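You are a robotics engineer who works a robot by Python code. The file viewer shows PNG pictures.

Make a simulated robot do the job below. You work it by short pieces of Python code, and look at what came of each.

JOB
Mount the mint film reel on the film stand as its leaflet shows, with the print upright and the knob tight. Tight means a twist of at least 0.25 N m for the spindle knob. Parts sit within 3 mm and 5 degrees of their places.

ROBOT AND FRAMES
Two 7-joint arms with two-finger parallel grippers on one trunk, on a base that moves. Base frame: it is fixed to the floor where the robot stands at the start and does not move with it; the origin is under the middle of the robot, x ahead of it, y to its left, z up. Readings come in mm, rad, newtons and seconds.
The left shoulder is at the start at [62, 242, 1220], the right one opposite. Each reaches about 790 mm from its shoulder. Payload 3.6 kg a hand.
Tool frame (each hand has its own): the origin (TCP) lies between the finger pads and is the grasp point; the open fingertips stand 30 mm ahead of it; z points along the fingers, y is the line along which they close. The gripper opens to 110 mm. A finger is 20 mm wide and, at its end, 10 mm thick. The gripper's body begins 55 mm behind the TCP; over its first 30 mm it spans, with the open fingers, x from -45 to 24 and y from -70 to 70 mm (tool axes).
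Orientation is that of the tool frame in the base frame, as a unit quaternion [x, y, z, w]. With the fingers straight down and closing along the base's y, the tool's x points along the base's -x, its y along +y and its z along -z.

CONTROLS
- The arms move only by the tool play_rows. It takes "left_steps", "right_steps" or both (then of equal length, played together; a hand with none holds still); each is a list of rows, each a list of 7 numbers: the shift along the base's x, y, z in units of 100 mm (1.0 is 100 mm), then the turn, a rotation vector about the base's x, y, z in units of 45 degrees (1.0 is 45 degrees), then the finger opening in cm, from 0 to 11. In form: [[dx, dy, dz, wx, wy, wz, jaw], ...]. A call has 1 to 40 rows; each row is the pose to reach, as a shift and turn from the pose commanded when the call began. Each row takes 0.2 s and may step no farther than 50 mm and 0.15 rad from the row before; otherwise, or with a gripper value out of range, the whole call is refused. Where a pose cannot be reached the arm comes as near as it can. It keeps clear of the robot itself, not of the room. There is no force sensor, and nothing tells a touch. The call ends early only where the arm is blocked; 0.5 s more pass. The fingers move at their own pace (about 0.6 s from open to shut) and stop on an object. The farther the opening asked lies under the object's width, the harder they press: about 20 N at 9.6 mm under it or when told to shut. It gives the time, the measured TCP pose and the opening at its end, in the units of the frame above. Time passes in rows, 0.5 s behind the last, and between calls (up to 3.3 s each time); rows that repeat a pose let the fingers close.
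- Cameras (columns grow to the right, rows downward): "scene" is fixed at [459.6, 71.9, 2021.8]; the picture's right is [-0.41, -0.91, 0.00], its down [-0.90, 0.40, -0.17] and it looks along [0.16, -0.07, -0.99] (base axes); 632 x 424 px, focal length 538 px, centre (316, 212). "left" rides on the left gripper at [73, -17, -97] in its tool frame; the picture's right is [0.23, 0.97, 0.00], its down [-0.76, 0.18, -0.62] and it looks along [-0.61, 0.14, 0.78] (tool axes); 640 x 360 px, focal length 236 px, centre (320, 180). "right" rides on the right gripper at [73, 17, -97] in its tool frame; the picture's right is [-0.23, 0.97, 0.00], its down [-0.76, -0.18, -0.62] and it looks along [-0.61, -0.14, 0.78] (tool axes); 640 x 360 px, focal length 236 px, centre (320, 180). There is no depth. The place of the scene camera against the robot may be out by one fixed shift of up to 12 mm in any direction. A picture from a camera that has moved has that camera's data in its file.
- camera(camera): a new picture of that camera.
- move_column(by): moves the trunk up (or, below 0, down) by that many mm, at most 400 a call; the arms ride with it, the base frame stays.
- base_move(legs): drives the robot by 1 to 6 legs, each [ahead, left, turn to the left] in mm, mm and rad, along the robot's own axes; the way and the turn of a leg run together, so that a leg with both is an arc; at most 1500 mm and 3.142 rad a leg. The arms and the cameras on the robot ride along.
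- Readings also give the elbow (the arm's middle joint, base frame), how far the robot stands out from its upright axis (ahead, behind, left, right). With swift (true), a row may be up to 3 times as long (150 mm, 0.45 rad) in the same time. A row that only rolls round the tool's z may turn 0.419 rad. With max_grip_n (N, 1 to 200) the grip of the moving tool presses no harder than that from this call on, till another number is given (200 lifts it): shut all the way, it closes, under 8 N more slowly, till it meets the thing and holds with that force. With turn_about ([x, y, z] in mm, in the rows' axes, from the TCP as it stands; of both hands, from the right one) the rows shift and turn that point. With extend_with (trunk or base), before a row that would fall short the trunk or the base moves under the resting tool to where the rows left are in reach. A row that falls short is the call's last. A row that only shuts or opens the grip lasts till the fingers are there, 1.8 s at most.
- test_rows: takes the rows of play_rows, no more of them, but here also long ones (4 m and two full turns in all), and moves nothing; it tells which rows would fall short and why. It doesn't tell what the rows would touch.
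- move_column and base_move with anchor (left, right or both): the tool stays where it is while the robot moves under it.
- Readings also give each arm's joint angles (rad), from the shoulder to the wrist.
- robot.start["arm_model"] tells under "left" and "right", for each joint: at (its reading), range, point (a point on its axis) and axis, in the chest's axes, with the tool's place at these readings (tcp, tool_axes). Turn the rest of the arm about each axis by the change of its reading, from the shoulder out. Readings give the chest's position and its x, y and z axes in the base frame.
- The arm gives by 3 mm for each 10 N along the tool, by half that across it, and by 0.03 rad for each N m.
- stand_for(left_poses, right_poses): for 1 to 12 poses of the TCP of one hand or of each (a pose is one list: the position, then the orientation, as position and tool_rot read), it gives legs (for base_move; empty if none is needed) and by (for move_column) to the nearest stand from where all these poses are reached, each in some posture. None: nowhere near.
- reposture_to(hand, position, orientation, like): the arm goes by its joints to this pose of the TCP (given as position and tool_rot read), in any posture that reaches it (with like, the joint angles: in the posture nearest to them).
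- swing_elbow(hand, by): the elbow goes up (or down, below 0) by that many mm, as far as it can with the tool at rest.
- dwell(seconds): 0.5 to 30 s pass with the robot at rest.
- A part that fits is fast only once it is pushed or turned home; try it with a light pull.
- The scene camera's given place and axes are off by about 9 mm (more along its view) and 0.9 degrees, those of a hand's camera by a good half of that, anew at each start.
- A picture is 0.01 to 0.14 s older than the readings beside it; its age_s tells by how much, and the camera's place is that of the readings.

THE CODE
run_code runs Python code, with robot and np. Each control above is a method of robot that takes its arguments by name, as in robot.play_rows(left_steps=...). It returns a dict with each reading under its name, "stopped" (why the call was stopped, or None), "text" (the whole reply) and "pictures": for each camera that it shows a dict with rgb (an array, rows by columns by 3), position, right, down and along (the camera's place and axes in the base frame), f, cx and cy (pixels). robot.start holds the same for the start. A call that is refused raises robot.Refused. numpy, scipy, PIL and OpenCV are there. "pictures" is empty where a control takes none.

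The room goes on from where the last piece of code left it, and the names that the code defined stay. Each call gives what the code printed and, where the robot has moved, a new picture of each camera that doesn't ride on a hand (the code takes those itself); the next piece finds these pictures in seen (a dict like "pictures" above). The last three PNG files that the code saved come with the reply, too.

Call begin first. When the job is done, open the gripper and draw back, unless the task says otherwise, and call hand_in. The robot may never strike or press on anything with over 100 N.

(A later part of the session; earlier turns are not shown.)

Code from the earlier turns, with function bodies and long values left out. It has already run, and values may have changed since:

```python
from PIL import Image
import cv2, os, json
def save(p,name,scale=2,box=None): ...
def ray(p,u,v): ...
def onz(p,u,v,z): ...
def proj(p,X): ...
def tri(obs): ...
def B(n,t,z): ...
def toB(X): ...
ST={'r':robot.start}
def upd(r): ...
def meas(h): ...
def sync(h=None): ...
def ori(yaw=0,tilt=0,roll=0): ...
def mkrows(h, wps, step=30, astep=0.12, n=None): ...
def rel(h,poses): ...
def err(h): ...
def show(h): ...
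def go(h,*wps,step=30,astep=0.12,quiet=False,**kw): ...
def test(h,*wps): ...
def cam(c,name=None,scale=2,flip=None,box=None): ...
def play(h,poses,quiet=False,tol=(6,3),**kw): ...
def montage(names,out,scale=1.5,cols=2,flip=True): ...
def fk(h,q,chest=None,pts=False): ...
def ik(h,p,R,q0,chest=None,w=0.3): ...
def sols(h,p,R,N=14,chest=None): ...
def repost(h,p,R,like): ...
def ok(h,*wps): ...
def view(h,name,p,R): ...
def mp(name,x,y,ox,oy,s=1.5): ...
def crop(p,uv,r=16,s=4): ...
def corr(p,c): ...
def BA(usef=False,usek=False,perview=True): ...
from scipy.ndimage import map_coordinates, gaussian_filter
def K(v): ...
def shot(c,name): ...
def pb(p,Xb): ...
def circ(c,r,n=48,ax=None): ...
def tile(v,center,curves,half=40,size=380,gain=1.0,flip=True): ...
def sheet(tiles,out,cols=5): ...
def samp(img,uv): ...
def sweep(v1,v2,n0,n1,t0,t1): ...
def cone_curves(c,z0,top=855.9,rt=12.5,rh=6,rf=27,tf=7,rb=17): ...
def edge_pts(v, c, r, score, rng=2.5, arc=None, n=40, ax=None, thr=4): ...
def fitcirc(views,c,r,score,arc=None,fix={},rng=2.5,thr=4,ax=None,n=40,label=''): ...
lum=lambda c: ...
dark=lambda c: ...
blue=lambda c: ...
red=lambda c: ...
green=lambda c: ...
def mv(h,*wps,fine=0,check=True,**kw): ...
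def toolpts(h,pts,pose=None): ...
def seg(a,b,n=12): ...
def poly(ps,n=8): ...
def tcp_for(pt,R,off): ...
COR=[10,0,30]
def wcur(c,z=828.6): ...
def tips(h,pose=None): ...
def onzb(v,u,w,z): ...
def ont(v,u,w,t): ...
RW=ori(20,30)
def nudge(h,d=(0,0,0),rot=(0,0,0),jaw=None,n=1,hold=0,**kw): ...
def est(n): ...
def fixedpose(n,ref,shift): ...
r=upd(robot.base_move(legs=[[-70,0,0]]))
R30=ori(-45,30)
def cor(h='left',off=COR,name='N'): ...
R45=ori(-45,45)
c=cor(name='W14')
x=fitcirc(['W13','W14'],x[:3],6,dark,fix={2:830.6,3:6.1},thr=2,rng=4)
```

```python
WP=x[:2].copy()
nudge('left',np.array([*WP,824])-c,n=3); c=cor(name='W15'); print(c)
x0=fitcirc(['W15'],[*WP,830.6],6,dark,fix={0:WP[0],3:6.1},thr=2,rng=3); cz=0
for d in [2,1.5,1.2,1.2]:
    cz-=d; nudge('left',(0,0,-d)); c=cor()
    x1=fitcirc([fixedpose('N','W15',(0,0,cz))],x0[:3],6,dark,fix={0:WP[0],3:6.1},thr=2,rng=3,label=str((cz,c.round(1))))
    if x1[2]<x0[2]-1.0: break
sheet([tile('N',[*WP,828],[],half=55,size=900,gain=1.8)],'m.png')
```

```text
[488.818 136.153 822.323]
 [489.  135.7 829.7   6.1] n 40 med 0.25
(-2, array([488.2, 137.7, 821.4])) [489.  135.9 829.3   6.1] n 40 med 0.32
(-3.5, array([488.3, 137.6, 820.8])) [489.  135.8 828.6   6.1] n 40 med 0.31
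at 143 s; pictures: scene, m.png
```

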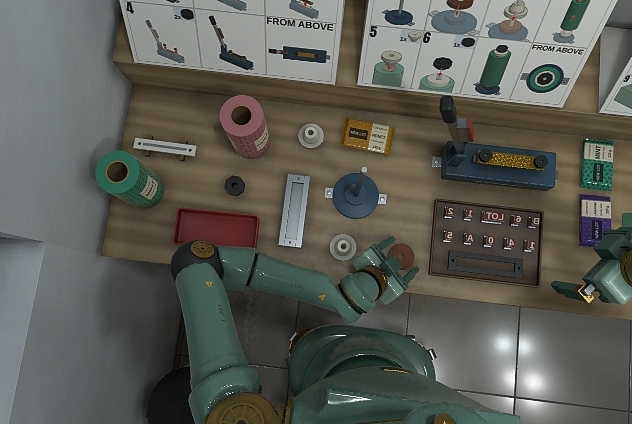

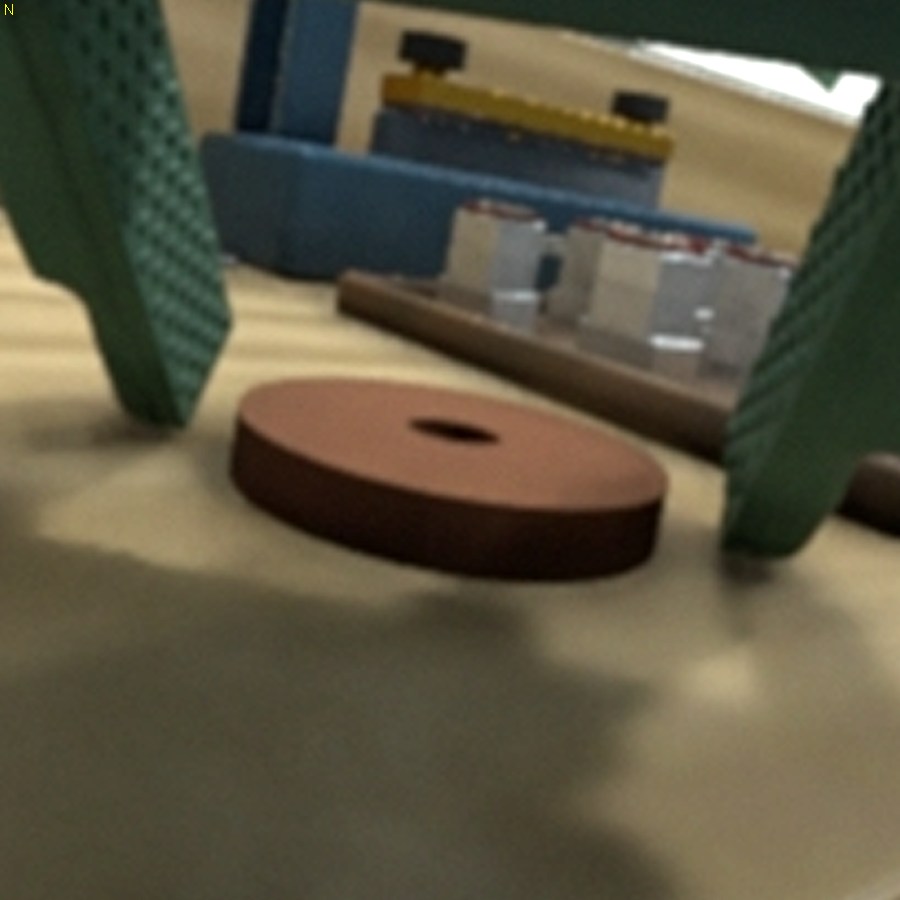

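```python
nudge('left',(0,-0.5,0.2),jaw=0,hold=2,max_grip_n=15); print(ST['r']['left_grip_width'])
shot('left','W16')
nudge('left',(0,0,30),n=4); shot('left','W17'); print(ST['r']['left_grip_width'])
sheet([tile(n,toolpts('left',[[8,0,25]],est(n))[0],[],half=55,size=800,gain=1.5) for n in ['W16','W17']],'m.png')
SP=np.array([611.7,251.2,1062.4])
mv('left',(tcp_for([500,200,1085],R45,COR),R45),(tcp_for([SP[0],SP[1],1085],R45,COR),R45),step=20)
RO=ori(55,40)
print(ok('right',([560,60,1150],RO),([570,165,1085],RO)))
```

```text
55.3
55.3
STOPPED None
clock: 148.4
left_position: [519.0, -84.0, 1068.3]
left_tool_rot: [0.573, 0.726, -0.234, 0.299]
left_grip_width: 55.3
left_joint angles: [1.679, 0.777, -1.656, 2.512, 1.168, -1.304, 1.491]
left_elbow: [650.5, 284.8, 1218.9]
left hand out of reach, approached as far as the arm can: row 11 (row 11: joint 4 at its end (1 is at the shoulder); short by 10.0 mm and 0.0 rad)
right_position: [354.2, -344.3, 1170.3]
right_tool_rot: [-0.163, 0.983, 0.016, 0.085]
right_grip_width: 110.1
right_joint angles: [2.3, 1.14, -1.785, 2.211, 2.534, -1.848, 0.785]
right_elbow: [64.1, -477.0, 1310.4]
left joints allow a turn about the tool's z of: [5.411, -1.571]
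trunk travel left (down, up): [-340.0, 423.0]
robot x, y, heading: [161.6, 65.7, -0.539]
stands out: [434.0, 323.0, 504.0, 580.0]
chest position: [199.4, 42.7, 1225.9]
chest axes: [[0.8517, -0.5114, -0.1147], [0.5148, 0.8573, 0.0], [0.0984, -0.0591, 0.9934]]
left pos [ 487.9  195.9 1068.3] err [-113.8  -65.3  -45. ] [ 0.37  0.14 -0.43] grip 55.3 q [1.679, 0.777, -1.656, 2.512, 1.168, -1.304, 1.491] elb [ 410.  580. 1219.]
Traceback (most recent call last):
  File "code40", line 7, in <module>
    mv('left',(tcp_for([500,200,1085],R45,COR),R45),(tcp_for([SP[0],SP[1],1085],R45,COR),R45),step=20)
    ~~^^^^^^^^^^^^^^^^^^^^^^^^^^^^^^^^^^^^^^^^^^^^^^^^^^^^^^^^^^^^^^^^^^^^^^^^^^^^^^^^^^^^^^^^^^^^^^^^
  File "code20", line 4, in mv
    sync(h); r=go(h,*wps,quiet=True,tol=(9,3),**kw)
               ~~^^^^^^^^^^^^^^^^^^^^^^^^^^^^^^^^^^
  File "code6", line 39, in go
    return play(h,mkrows(h,wps,step,astep),quiet=quiet,**kw)
  File "code9", line 13, in play
    print('STOPPED',r['stopped']); print(r['text']); show(h); sync(h); raise RuntimeError('stopped')
                                                                       ^^^^^^^^^^^^^^^^^^^^^^^^^^^^^
RuntimeError: stopped
at 148 s; pictures: scene, m.png
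```

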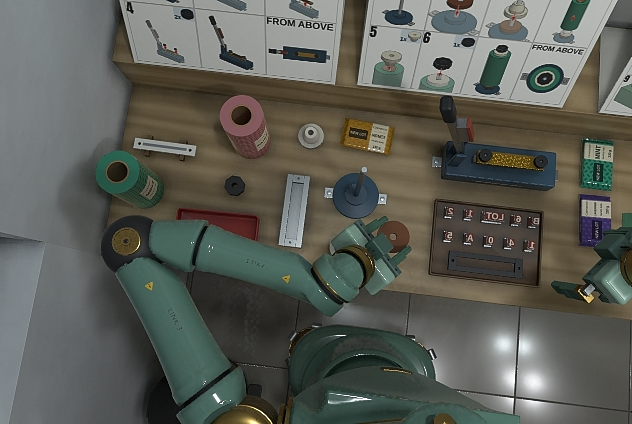

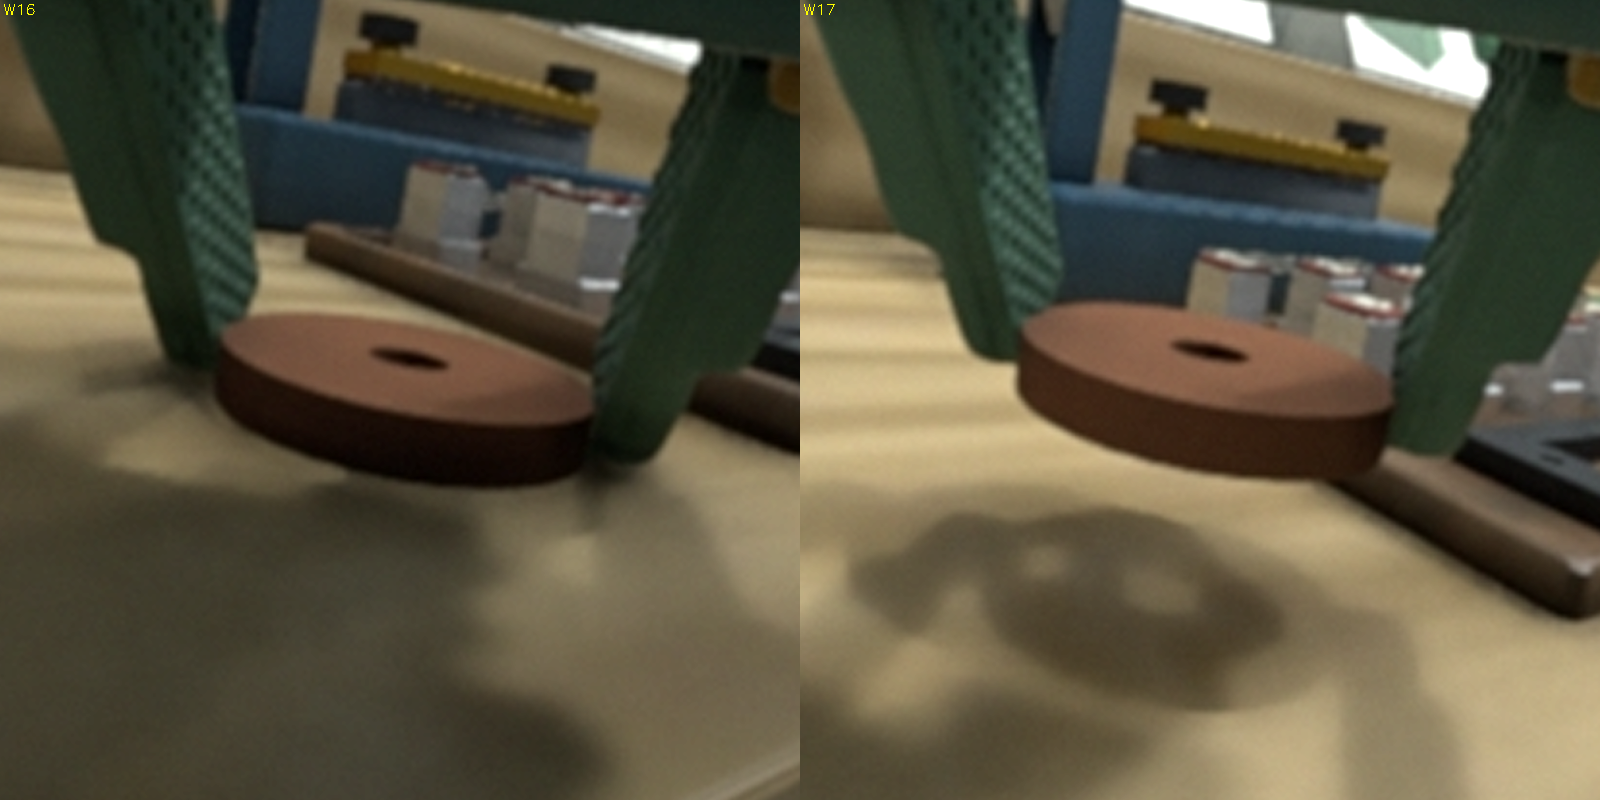

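```python
SP=np.array([611.7,251.2,1062.4])
mv('left',(tcp_for([560,150,1050],R45,COR),R45),(tcp_for([580,170,1088],R45,COR),R45),(tcp_for([SP[0],SP[1],1088],R45,COR),R45),step=15)
RO=ori(60,42)
q,e=ik('right',[575,150,1065],RO,ST['r']['right_joint angles']); print(q,e,fk('right',q,None,True).round())
mv('right',([520,40,1120],RO),([560,130,1070],RO))
upd(robot.dwell(seconds=0.5))
shot('left','T1'); shot('right','T1r'); montage(['T1','T1r'],'m.png')
```

```text
left pos [ 603.7  261.7 1118.8] err [2.  0.5 2.5] [-0.24  0.04 -0.11] grip 55.3 q [1.745, 0.932, -1.545, 2.131, 1.555, -1.056, 0.82] elb [ 378.  614. 1239.]
[ 1.64   0.559 -1.578  2.009  1.461 -1.049  0.81 ] 0.0009069740936912334 [[ 168.  -34. 1224.]
 [ 168. -102. 1224.]
 [ 248. -152. 1220.]
 [ 448. -243. 1211.]
 [ 488. -154. 1208.]
 [ 511.   40. 1206.]
 [ 530.   72. 1165.]
 [ 575.  150. 1065.]]
right pos [ 559.7  133.6 1071.7] err [-0.3  3.6  1.7] [-0.18 -0.19 -0.12] grip 110.1 q [1.731, 0.62, -1.674, 2.098, 1.442, -0.983, 0.857] elb [ 441. -258. 1238.]
at 155 s; pictures: scene, m.png
```

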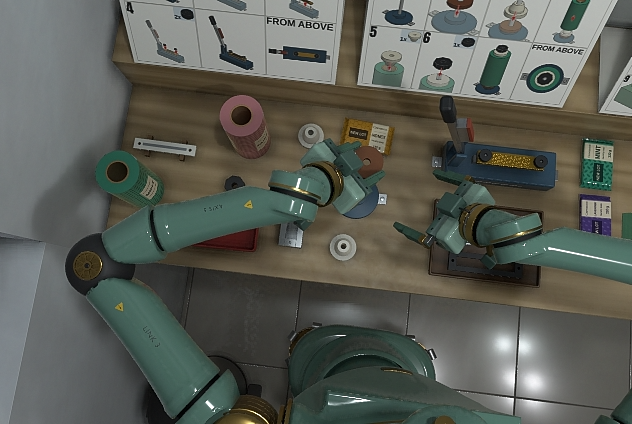

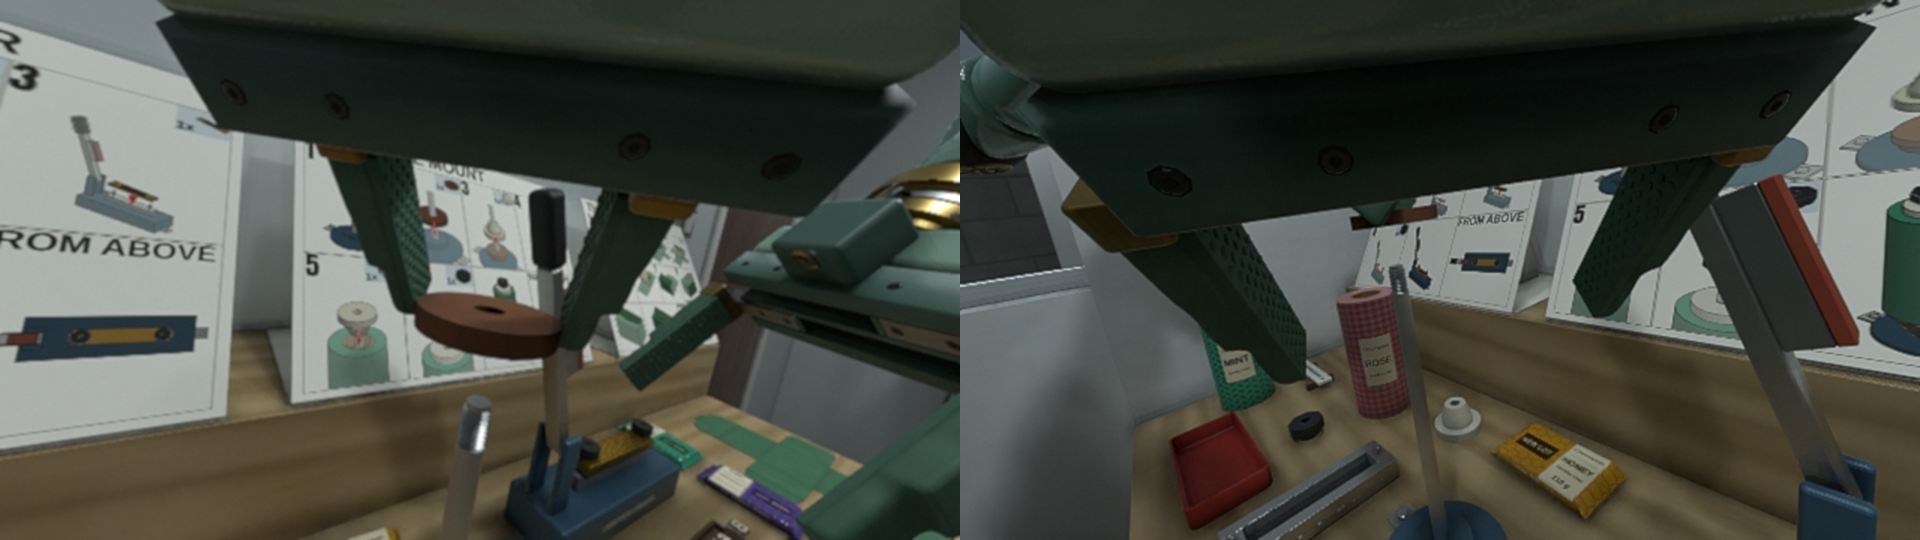

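```python
mv('right',([575,175,1085],ori(55,35)))
c=cor(); nudge('left',(SP[0]-c[0],SP[1]-c[1],1067-c[2]),n=4)
upd(robot.dwell(seconds=0.5))
shot('left','T2'); shot('right','T2r')
c=toolpts('left',[COR],est('T2'))[0]; print(c)
def disc(c,ax=(0,0,1),r=29,th=8,rh=6.1):
    ax=np.array(ax,float)/np.linalg.norm(ax); c=np.array(c,float)
    return [circ(c,r,48,ax),circ(c-th*ax,r,48,ax),circ(c,rh,12,ax)]
spc=[circ(SP,5,12),circ(SP-[0,0,25],5.6,12)]
sheet([tile(n,SP+[0,0,5],disc([c[0],c[1],c[2]+10])+spc,half=45,size=900,gain=1.6) for n in ['T2','T2r']],'m.png')
```

```text
right pos [ 576.7  174.9 1085.1] err [ 1.7 -0.1  0.1] [ 0.21  0.07 -0.03] grip 110.1 q [1.829, 0.403, -1.689, 1.915, 1.616, -1.124, 0.981] elb [ 465. -199. 1270.]
[ 610.703  252.17  1065.057]
at 157 s; pictures: scene, m.png
```

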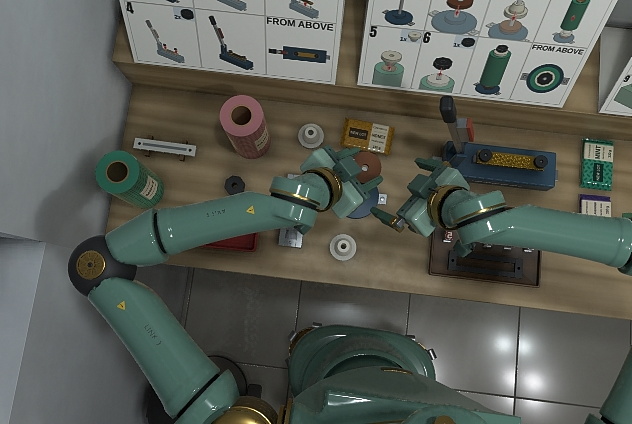

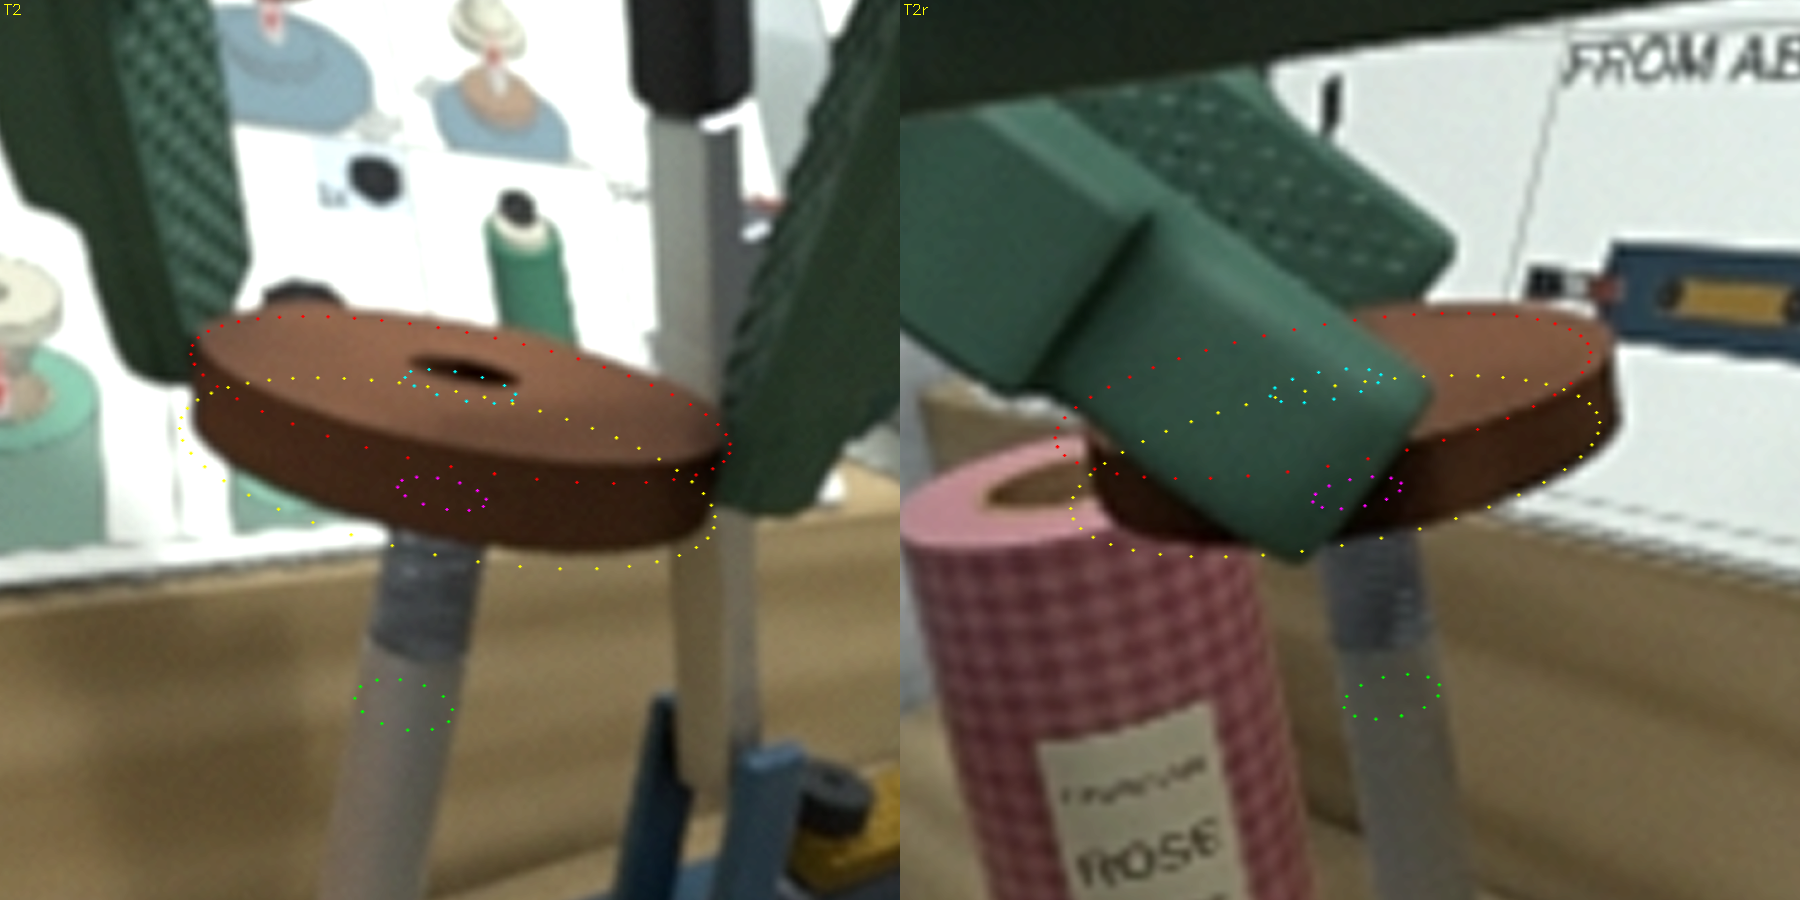

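```python
def rect(v,c,hw=45,z0=-40,z1=30,res=0.1):
    p=K(v); o=toB(p['position']); d=np.array(c,float)-o; d[2]=0; D=np.linalg.norm(d); d/=D; u=np.array([d[1],-d[0],0])
    s=np.arange(-hw,hw+res/2,res); z=np.arange(z1,z0-res/2,-res)
    X=np.array(c,float)+s[None,:,None]*u+z[:,None,None]*np.array([0,0,1.])
    uv=pb(p,X.reshape(-1,3)).reshape(len(z),len(s),2).astype(np.float32)
    im=cv2.remap(p['rgb'],uv[...,0]-.5,uv[...,1]-.5,cv2.INTER_CUBIC)
    return im,s,z,u,D
def vedge(R_,s0,za,zb,rng=2.5):
    im,s,z,u,D=R_; m=(z>=min(za,zb))&(z<=max(za,zb)); f=gaussian_filter(im[m].astype(float),(3,3,0))
    g=np.linalg.norm(np.gradient(f,axis=1),axis=2).mean(0); k=np.where(abs(s-s0)<=rng)[0]; j=k[np.argmax(g[k])]
    w=k[(abs(k-j)<=8)]; ww=np.maximum(g[w]-0.6*g[j],0); return float((s[w]*ww).sum()/ww.sum())
def rshow(Rs,out,gain=1.5,marks=None):
    ims=[]
    for i,(im,s,z,u,D) in enumerate(Rs):
        im=np.clip(im*gain,0,255).astype(np.uint8).copy(); res=s[1]-s[0]
        for a in range(int(np.ceil(s[0]/5))*5,int(s[-1])+1,5):
            x=int(round((a-s[0])/res)); cv2.line(im,(x,0),(x,12),(255,255,0),1); cv2.putText(im,str(a),(x-8,26),0,.4,(255,255,0),1)
        for a in range(int(np.ceil(z[-1]/5))*5,int(z[0])+1,5):
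            y=int(round((z[0]-a)/res)); cv2.line(im,(0,y),(12,y),(255,255,0),1); cv2.putText(im,str(a),(14,y+4),0,.4,(255,255,0),1)
        if marks:
            for a,za,zb in marks[i]:
                x=int(round((a-s[0])/res)); cv2.line(im,(x,int((z[0]-za)/res)),(x,int((z[0]-zb)/res)),(255,0,0),1)
        ims.append(im)
    Image.fromarray(np.concatenate(ims,1)).save(out)
def align(nl,nr,c,pairs,out='m.png',hw=45,z0=-40,z1=30):
    # pairs per view: (moving: radius,(za,zb) left,(za,zb) right,guess), (fixed: ...)
    Rs=[rect(n,c,hw,z0,z1) for n in (nl,nr)]; marks=[]; A=[];b=[]
    for R_,pr in zip(Rs,pairs):
        mk=[];cs=[]
        for r_,zl,zr,g in pr:
            e1=vedge(R_,g-r_,*zl); e2=vedge(R_,g+r_,*zr); mk+=[(e1,*zl),(e2,*zr)]; cs.append((e1+e2)/2); print('  w %.2f c %.2f'%(e2-e1,cs[-1]),end='')
        print('  u',R_[3][:2],'D',round(R_[4])); marks.append(mk); A.append(R_[3][:2]); b.append(cs[1]-cs[0])
    d=np.linalg.solve(np.array(A),np.array(b)); print('move by',d.round(2)); rshow(Rs,out,marks=marks); return d
d=align('T2','T2r',SP,[[(29.7,(7,11),(7,11),0),(6,(-35,-20),(-35,-20),0)],[(29.4,(7,10),(8,12),1),(6,(-35,-20),(-35,-20),0)]])
```

```text
w 58.29 c 0.10  w 11.77 c 0.21  u [-0.634 -0.773] D 138
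  w 58.36 c 1.38  w 12.11 c -0.12  u [ 0.802 -0.598] D 190
move by [-1.23  0.86]
at 157 s; pictures: m.png
```

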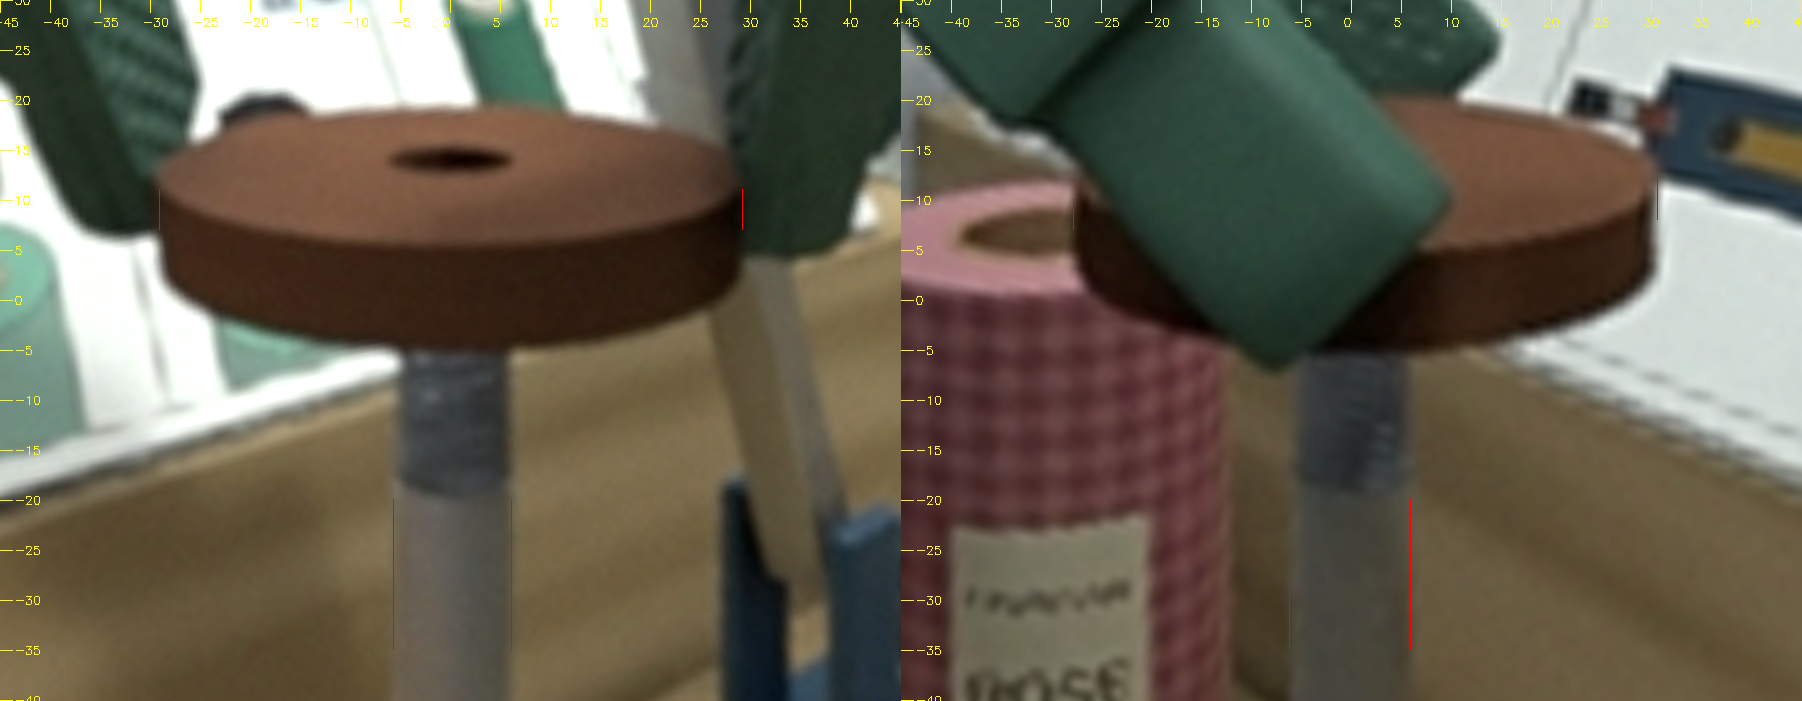

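```python
nudge('left',(d[0],d[1],-4),n=2)
shot('left','T3'); shot('right','T3r')
d=align('T3','T3r',SP,[[(29.7,(3,7),(3,7),0),(6,(-35,-20),(-35,-20),0)],[(29.4,(3,6),(4,8),0),(6,(-35,-20),(-35,-20),0)]])
```

```text
w 59.21 c -0.37  w 11.76 c -0.51  u [-0.637 -0.771] D 140
  w 58.23 c -0.73  w 12.16 c -0.23  u [ 0.802 -0.598] D 190
move by [ 0.47 -0.22]
at 158 s; pictures: scene, m.png
```

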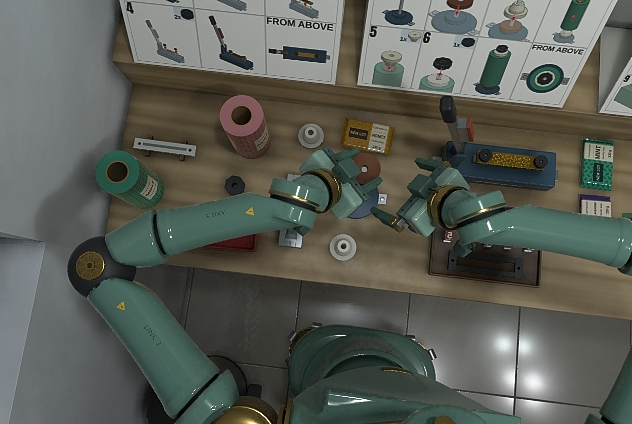

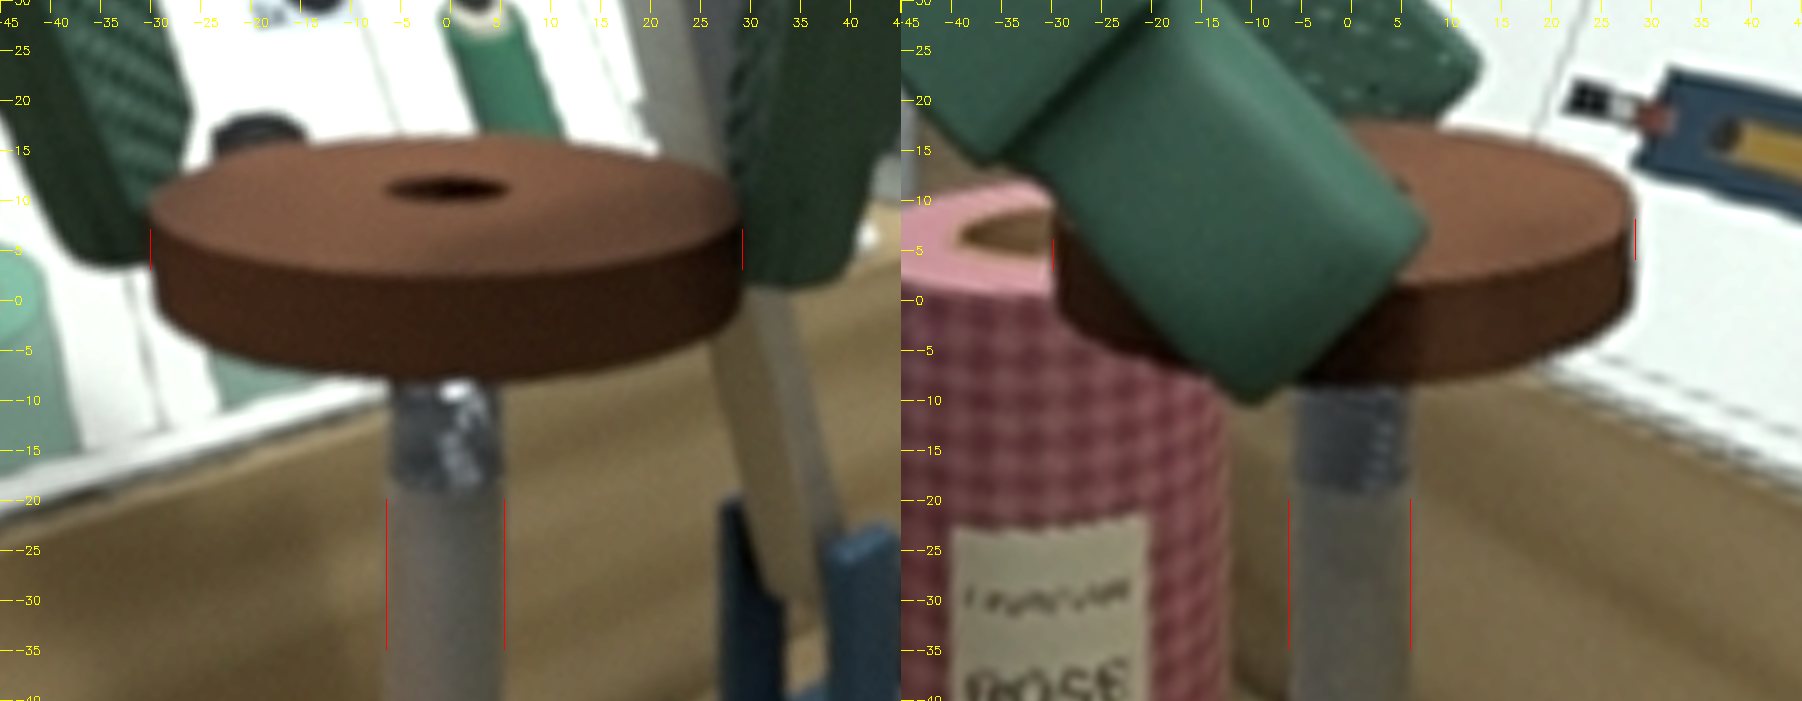

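```python
nudge('left',(0.35,-0.15,-2),n=1)
nudge('left',(0,0,-5),n=4)
shot('left','T4'); shot('right','T4r'); print(ST['r']['left_grip_width'],toolpts('left',[COR],est('T4')))
d=align('T4','T4r',SP,[[(29.7,(-3,0),(-3,0),0),(6,(-35,-22),(-35,-22),0)],[(29.4,(-3,0),(-3,1),0),(6,(-35,-22),(-35,-22),0)]])
```

```text
55.3 [[ 609.008  252.235 1054.3  ]]
  w 57.90 c 0.28  w 11.57 c 0.36  u [-0.63  -0.776] D 139
  w 58.63 c -0.06  w 12.17 c -0.21  u [ 0.802 -0.598] D 190
move by [-0.16  0.03]
at 160 s; pictures: scene, m.png
```

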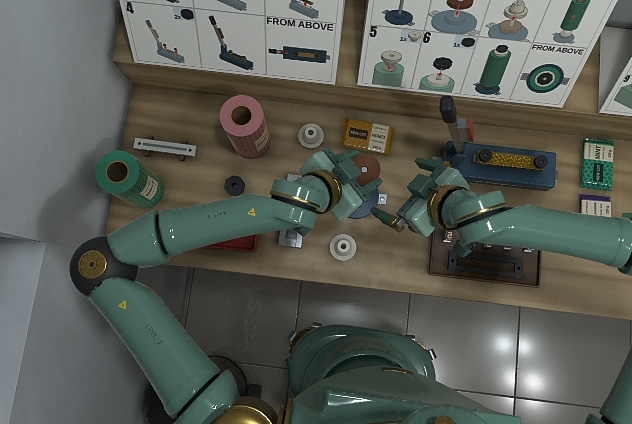

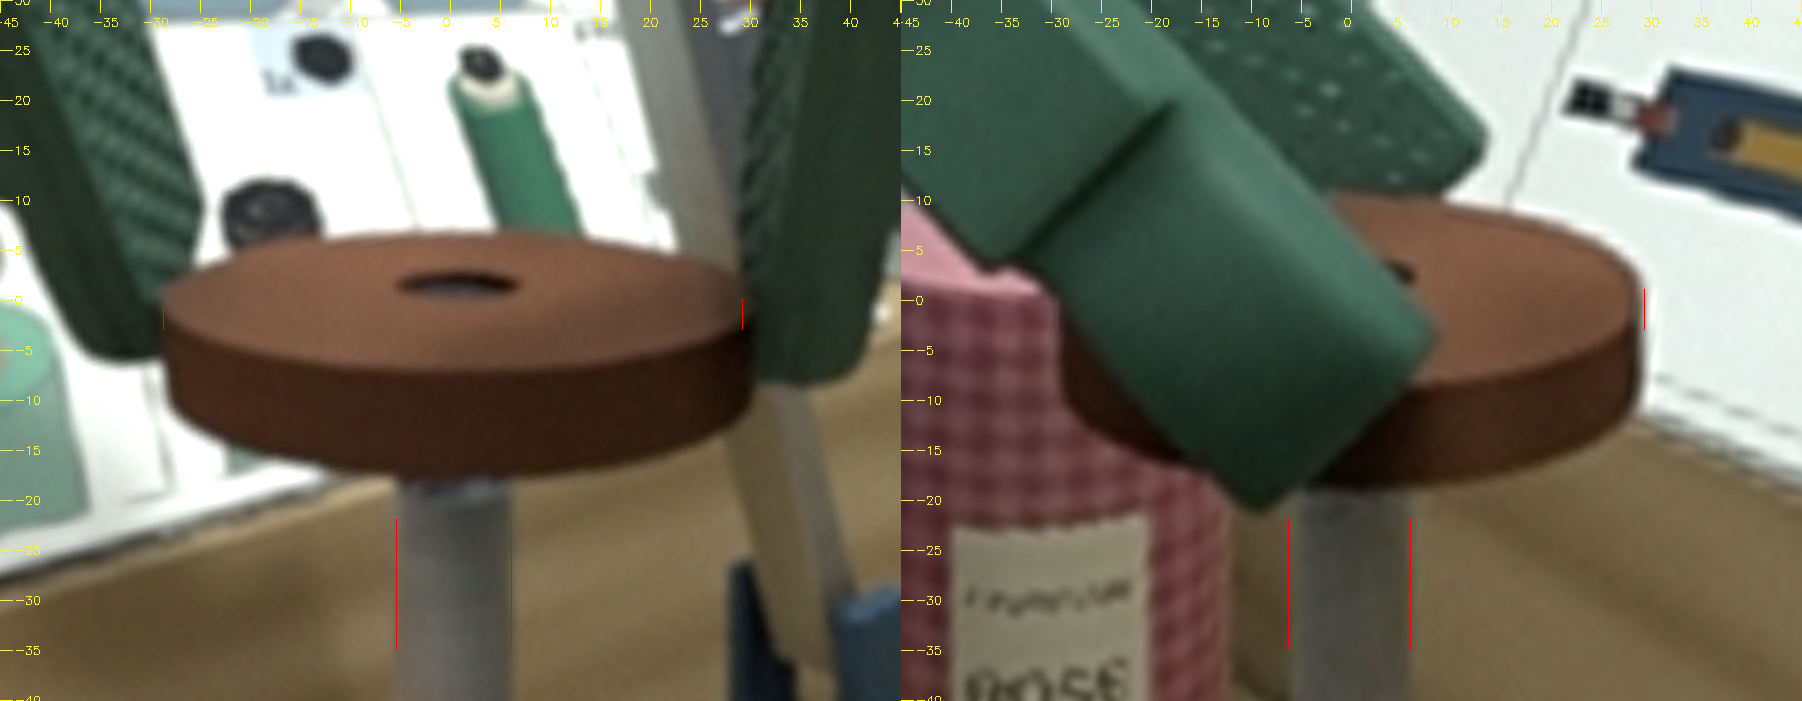

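```python
mv('right',([540,110,1060],ori(55,35)),([530,110,980],ori(55,35)))
ref=(toolpts('left',[COR],est('T4'))[0][:2]+np.array([609.8,252.4]))/2
c=toolpts('left',[COR],est('T4'))[0]; dl=np.zeros(2)
for dz in [15,30,35,35,35,35,18]:
    nudge('left',(dl[0],dl[1],-dz),n=max(2,dz//6)); c=cor(); dl=np.clip(0.6*(ref-c[:2]),-1.5,1.5)
    print(c.round(1),ST['r']['left_grip_width'])
    if abs(ST['r']['left_grip_width']-55.3)>2: break
shot('left','T5'); shot('right','T5r')
rshow([rect(n,[SP[0],SP[1],842],z0=-25,z1=45) for n in ['T5','T5r']],'m.png')
```

```text
right pos [530.5 106.7 975.6] err [ 0.5 -3.3 -4.4] [ 0.29 -0.05  0.1 ] grip 110.1 q [1.571, 0.637, -1.791, 2.157, 1.194, -1.054, 1.061] elb [ 433. -263. 1191.]
[ 609.1  253.  1038.8] 55.3
[ 609.4  252.  1009.5] 55.3
[610.1 251.8 974.3] 55.3
[609.1 251.7 938. ] 55.3
[609.7 252.1 904.6] 55.3
[609.  252.6 870.1] 55.3
[608.9 252.2 851.7] 55.3
at 170 s; pictures: scene, m.png
```

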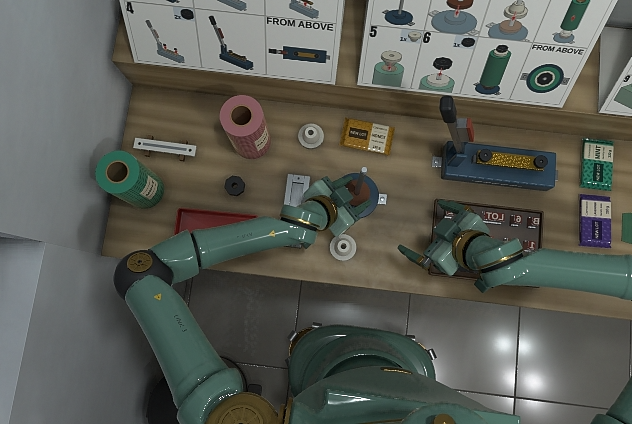

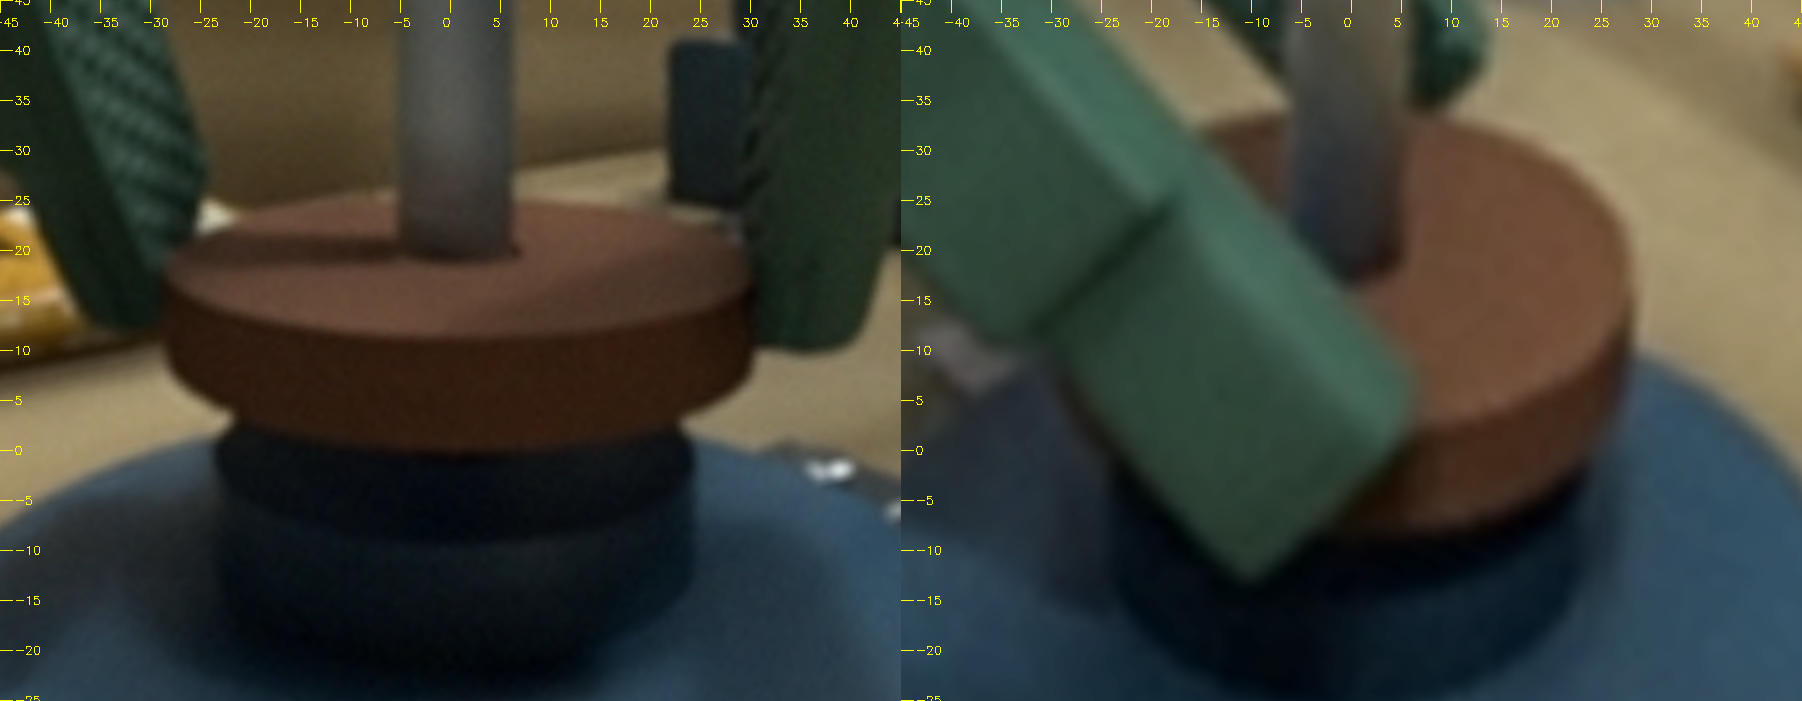

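```python
nudge('left',(0,0,-11.5),n=4); shot('left','T6')
nudge('left',jaw=7.6,hold=2)
nudge('left',(-35,35,50),n=4); shot('left','T7'); shot('right','T7r')
rshow([rect(n,[SP[0],SP[1],842],z0=-25,z1=45) for n in ['T6','T7']],'m.png')
x=fitcirc(['T7','T7r'],[SP[0],SP[1],850.5],29,red,arc='far',thr=2,rng=3,label='washer top')
```

```text
washer top [611.9 252.1 852.9  28.1] n 34 med 0.18
at 173 s; pictures: scene, m.png
```

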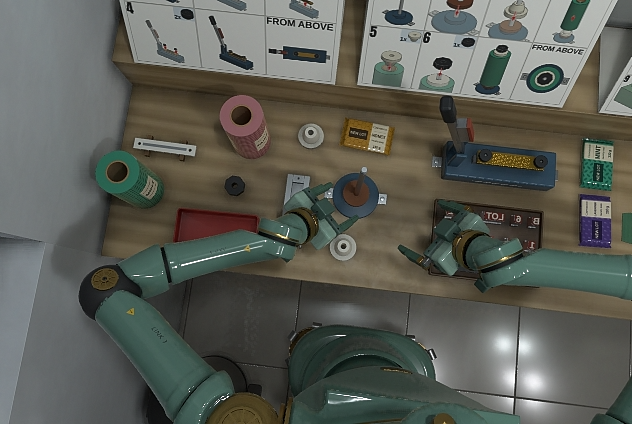

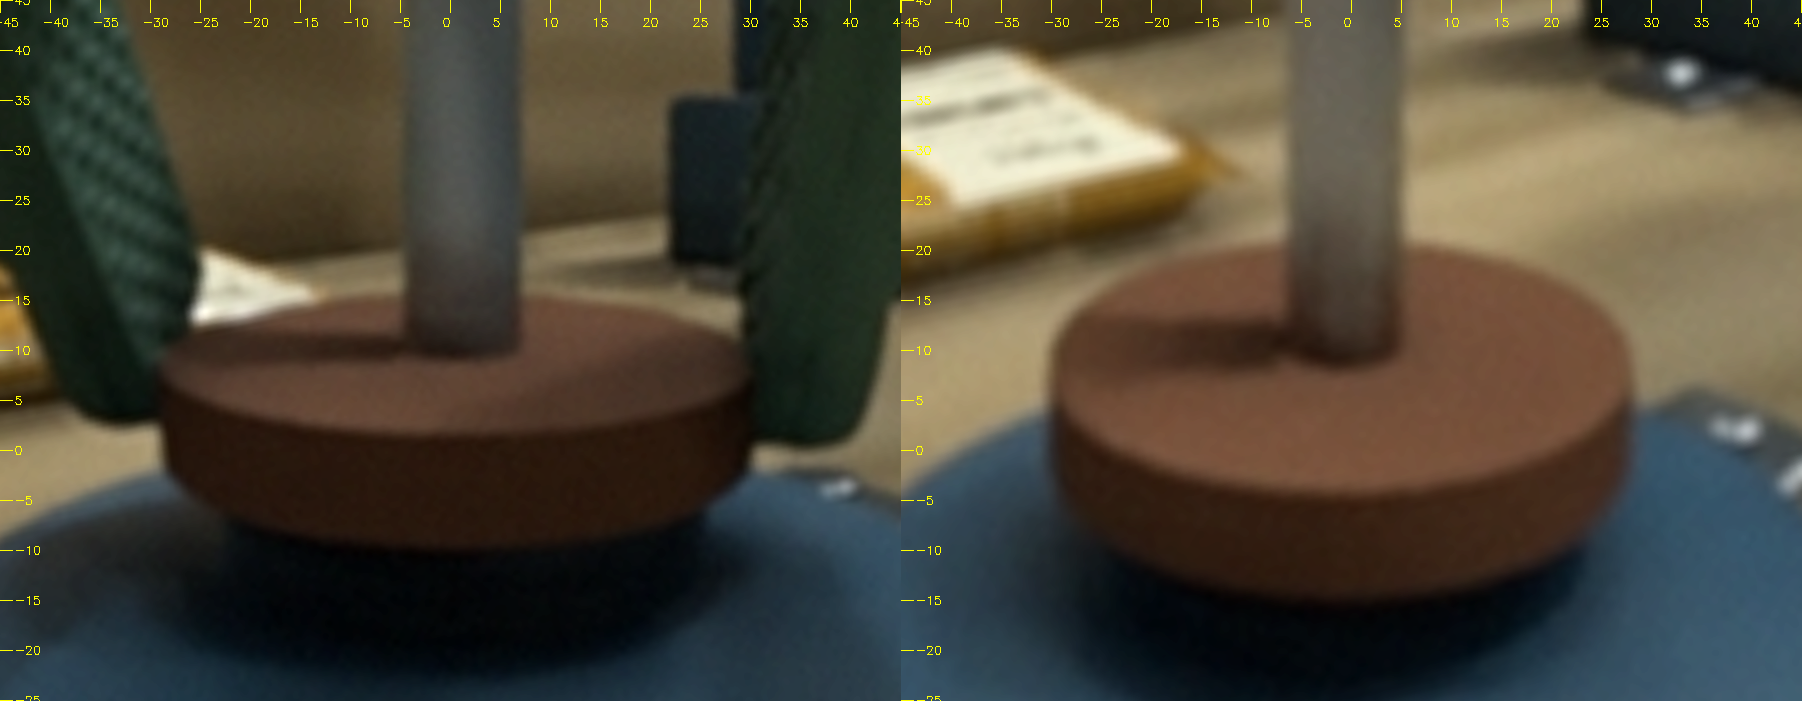

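```python
mv('right',([520,20,1050],ori(55,35)),([520,-30,1120],ori(55,25)))
CN=np.array([492.4,265.4])
mv('left',(tcp_for([500,275,905],R45,COR),R45,7.8),step=15)
shot('left','C0')
mv('left',(tcp_for([CN[0]-3,CN[1]+3,865],R45,COR),R45,7.8),step=10)
c=cor(name='C1'); print(c)
x=fitcirc(['C1','C0'],[*CN,856],6.2,dark,thr=2,rng=3,fix={2:856.2})
def conec(c,ax=(0,0,1)):
    ax=np.array(ax,float)/np.linalg.norm(ax); c=np.array(c,float)
    return [circ(c,29,48,ax),circ(c+10*ax,29,48,ax),circ(c+34*ax,13,24,ax),circ(c+34*ax,6.2,12,ax)]
sheet([tile(n,[*CN,840],conec([*CN,822]),half=55,size=800,gain=1.2) for n in ['C0','C1']],'m.png')
```

```text
right pos [ 517.1  -27.8 1116.7] err [-2.9  2.2 -3.3] [ 0.39 -0.2   0.48] grip 110.1 q [2.051, 1.031, -1.744, 2.262, 2.066, -1.339, 0.651] elb [ 343. -357. 1284.]
left pos [492.  288.5 934.9] err [2.  3.5 1.6] [-0.15 -0.07 -0.05] grip 78.5 q [1.126, 1.122, -1.614, 2.389, 0.667, -0.88, 1.061] elb [ 303.  651. 1137.]
left pos [476.4 278.9 893.7] err [-3.   0.5  0.4] [ 0.27 -0.02 -0.14] grip 78.5 q [0.984, 1.063, -1.618, 2.335, 0.485, -0.88, 1.122] elb [ 305.  641. 1108.]
[486.624 269.254 865.234]
 [493.  264.3 856.2   5.9] n 71 med 0.42
at 178 s; pictures: scene, m.png
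```

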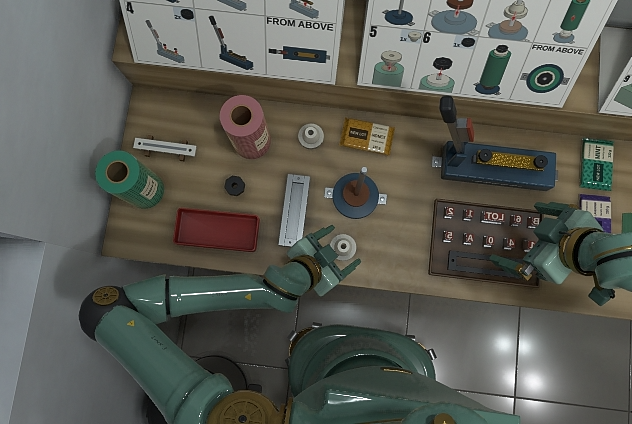

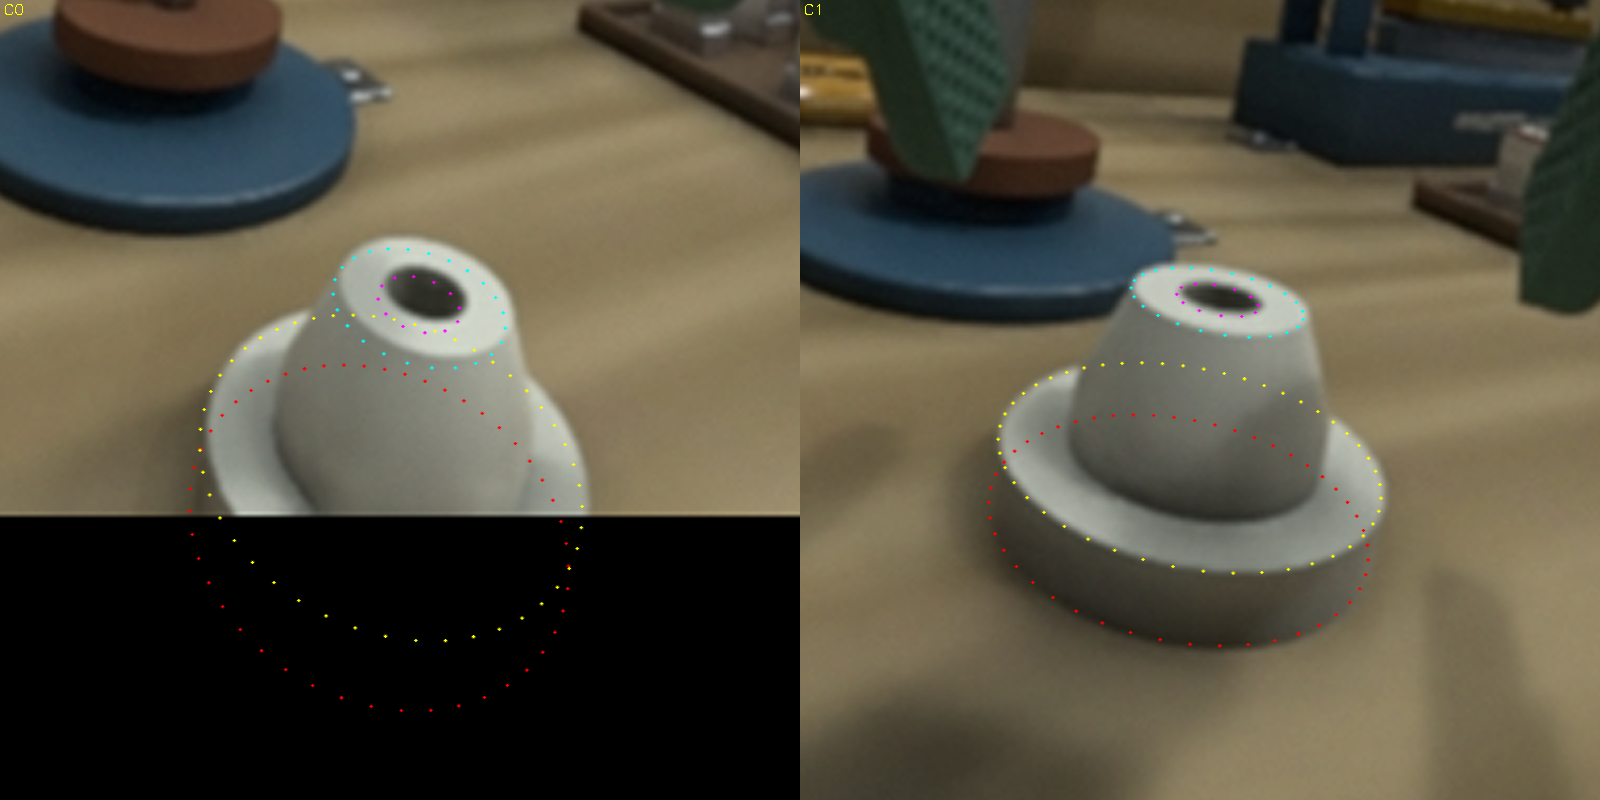

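```python
tg=np.array([CN[0]+0.7,CN[1]-0.7])
nudge('left',np.array([*tg,832])-c,n=5); c=cor(); print(c)
nudge('left',np.array([*tg,821.2])-c,n=4); c=cor(name='C2'); print(c)
nudge('left',jaw=0,hold=2,max_grip_n=15); print(ST['r']['left_grip_width']); shot('left','C3')
nudge('left',(0,0,30),n=5); shot('left','C4'); print(ST['r']['left_grip_width'])
sheet([tile(n,toolpts('left',[[4,0,22]],est(n))[0],[],half=55,size=630,gain=1.3) for n in ['C2','C3','C4']],'m.png')
```

```text
[494.031 263.731 830.567]
[493.897 266.449 823.17 ]
57.4
57.4
at 183 s; pictures: scene, m.png
```

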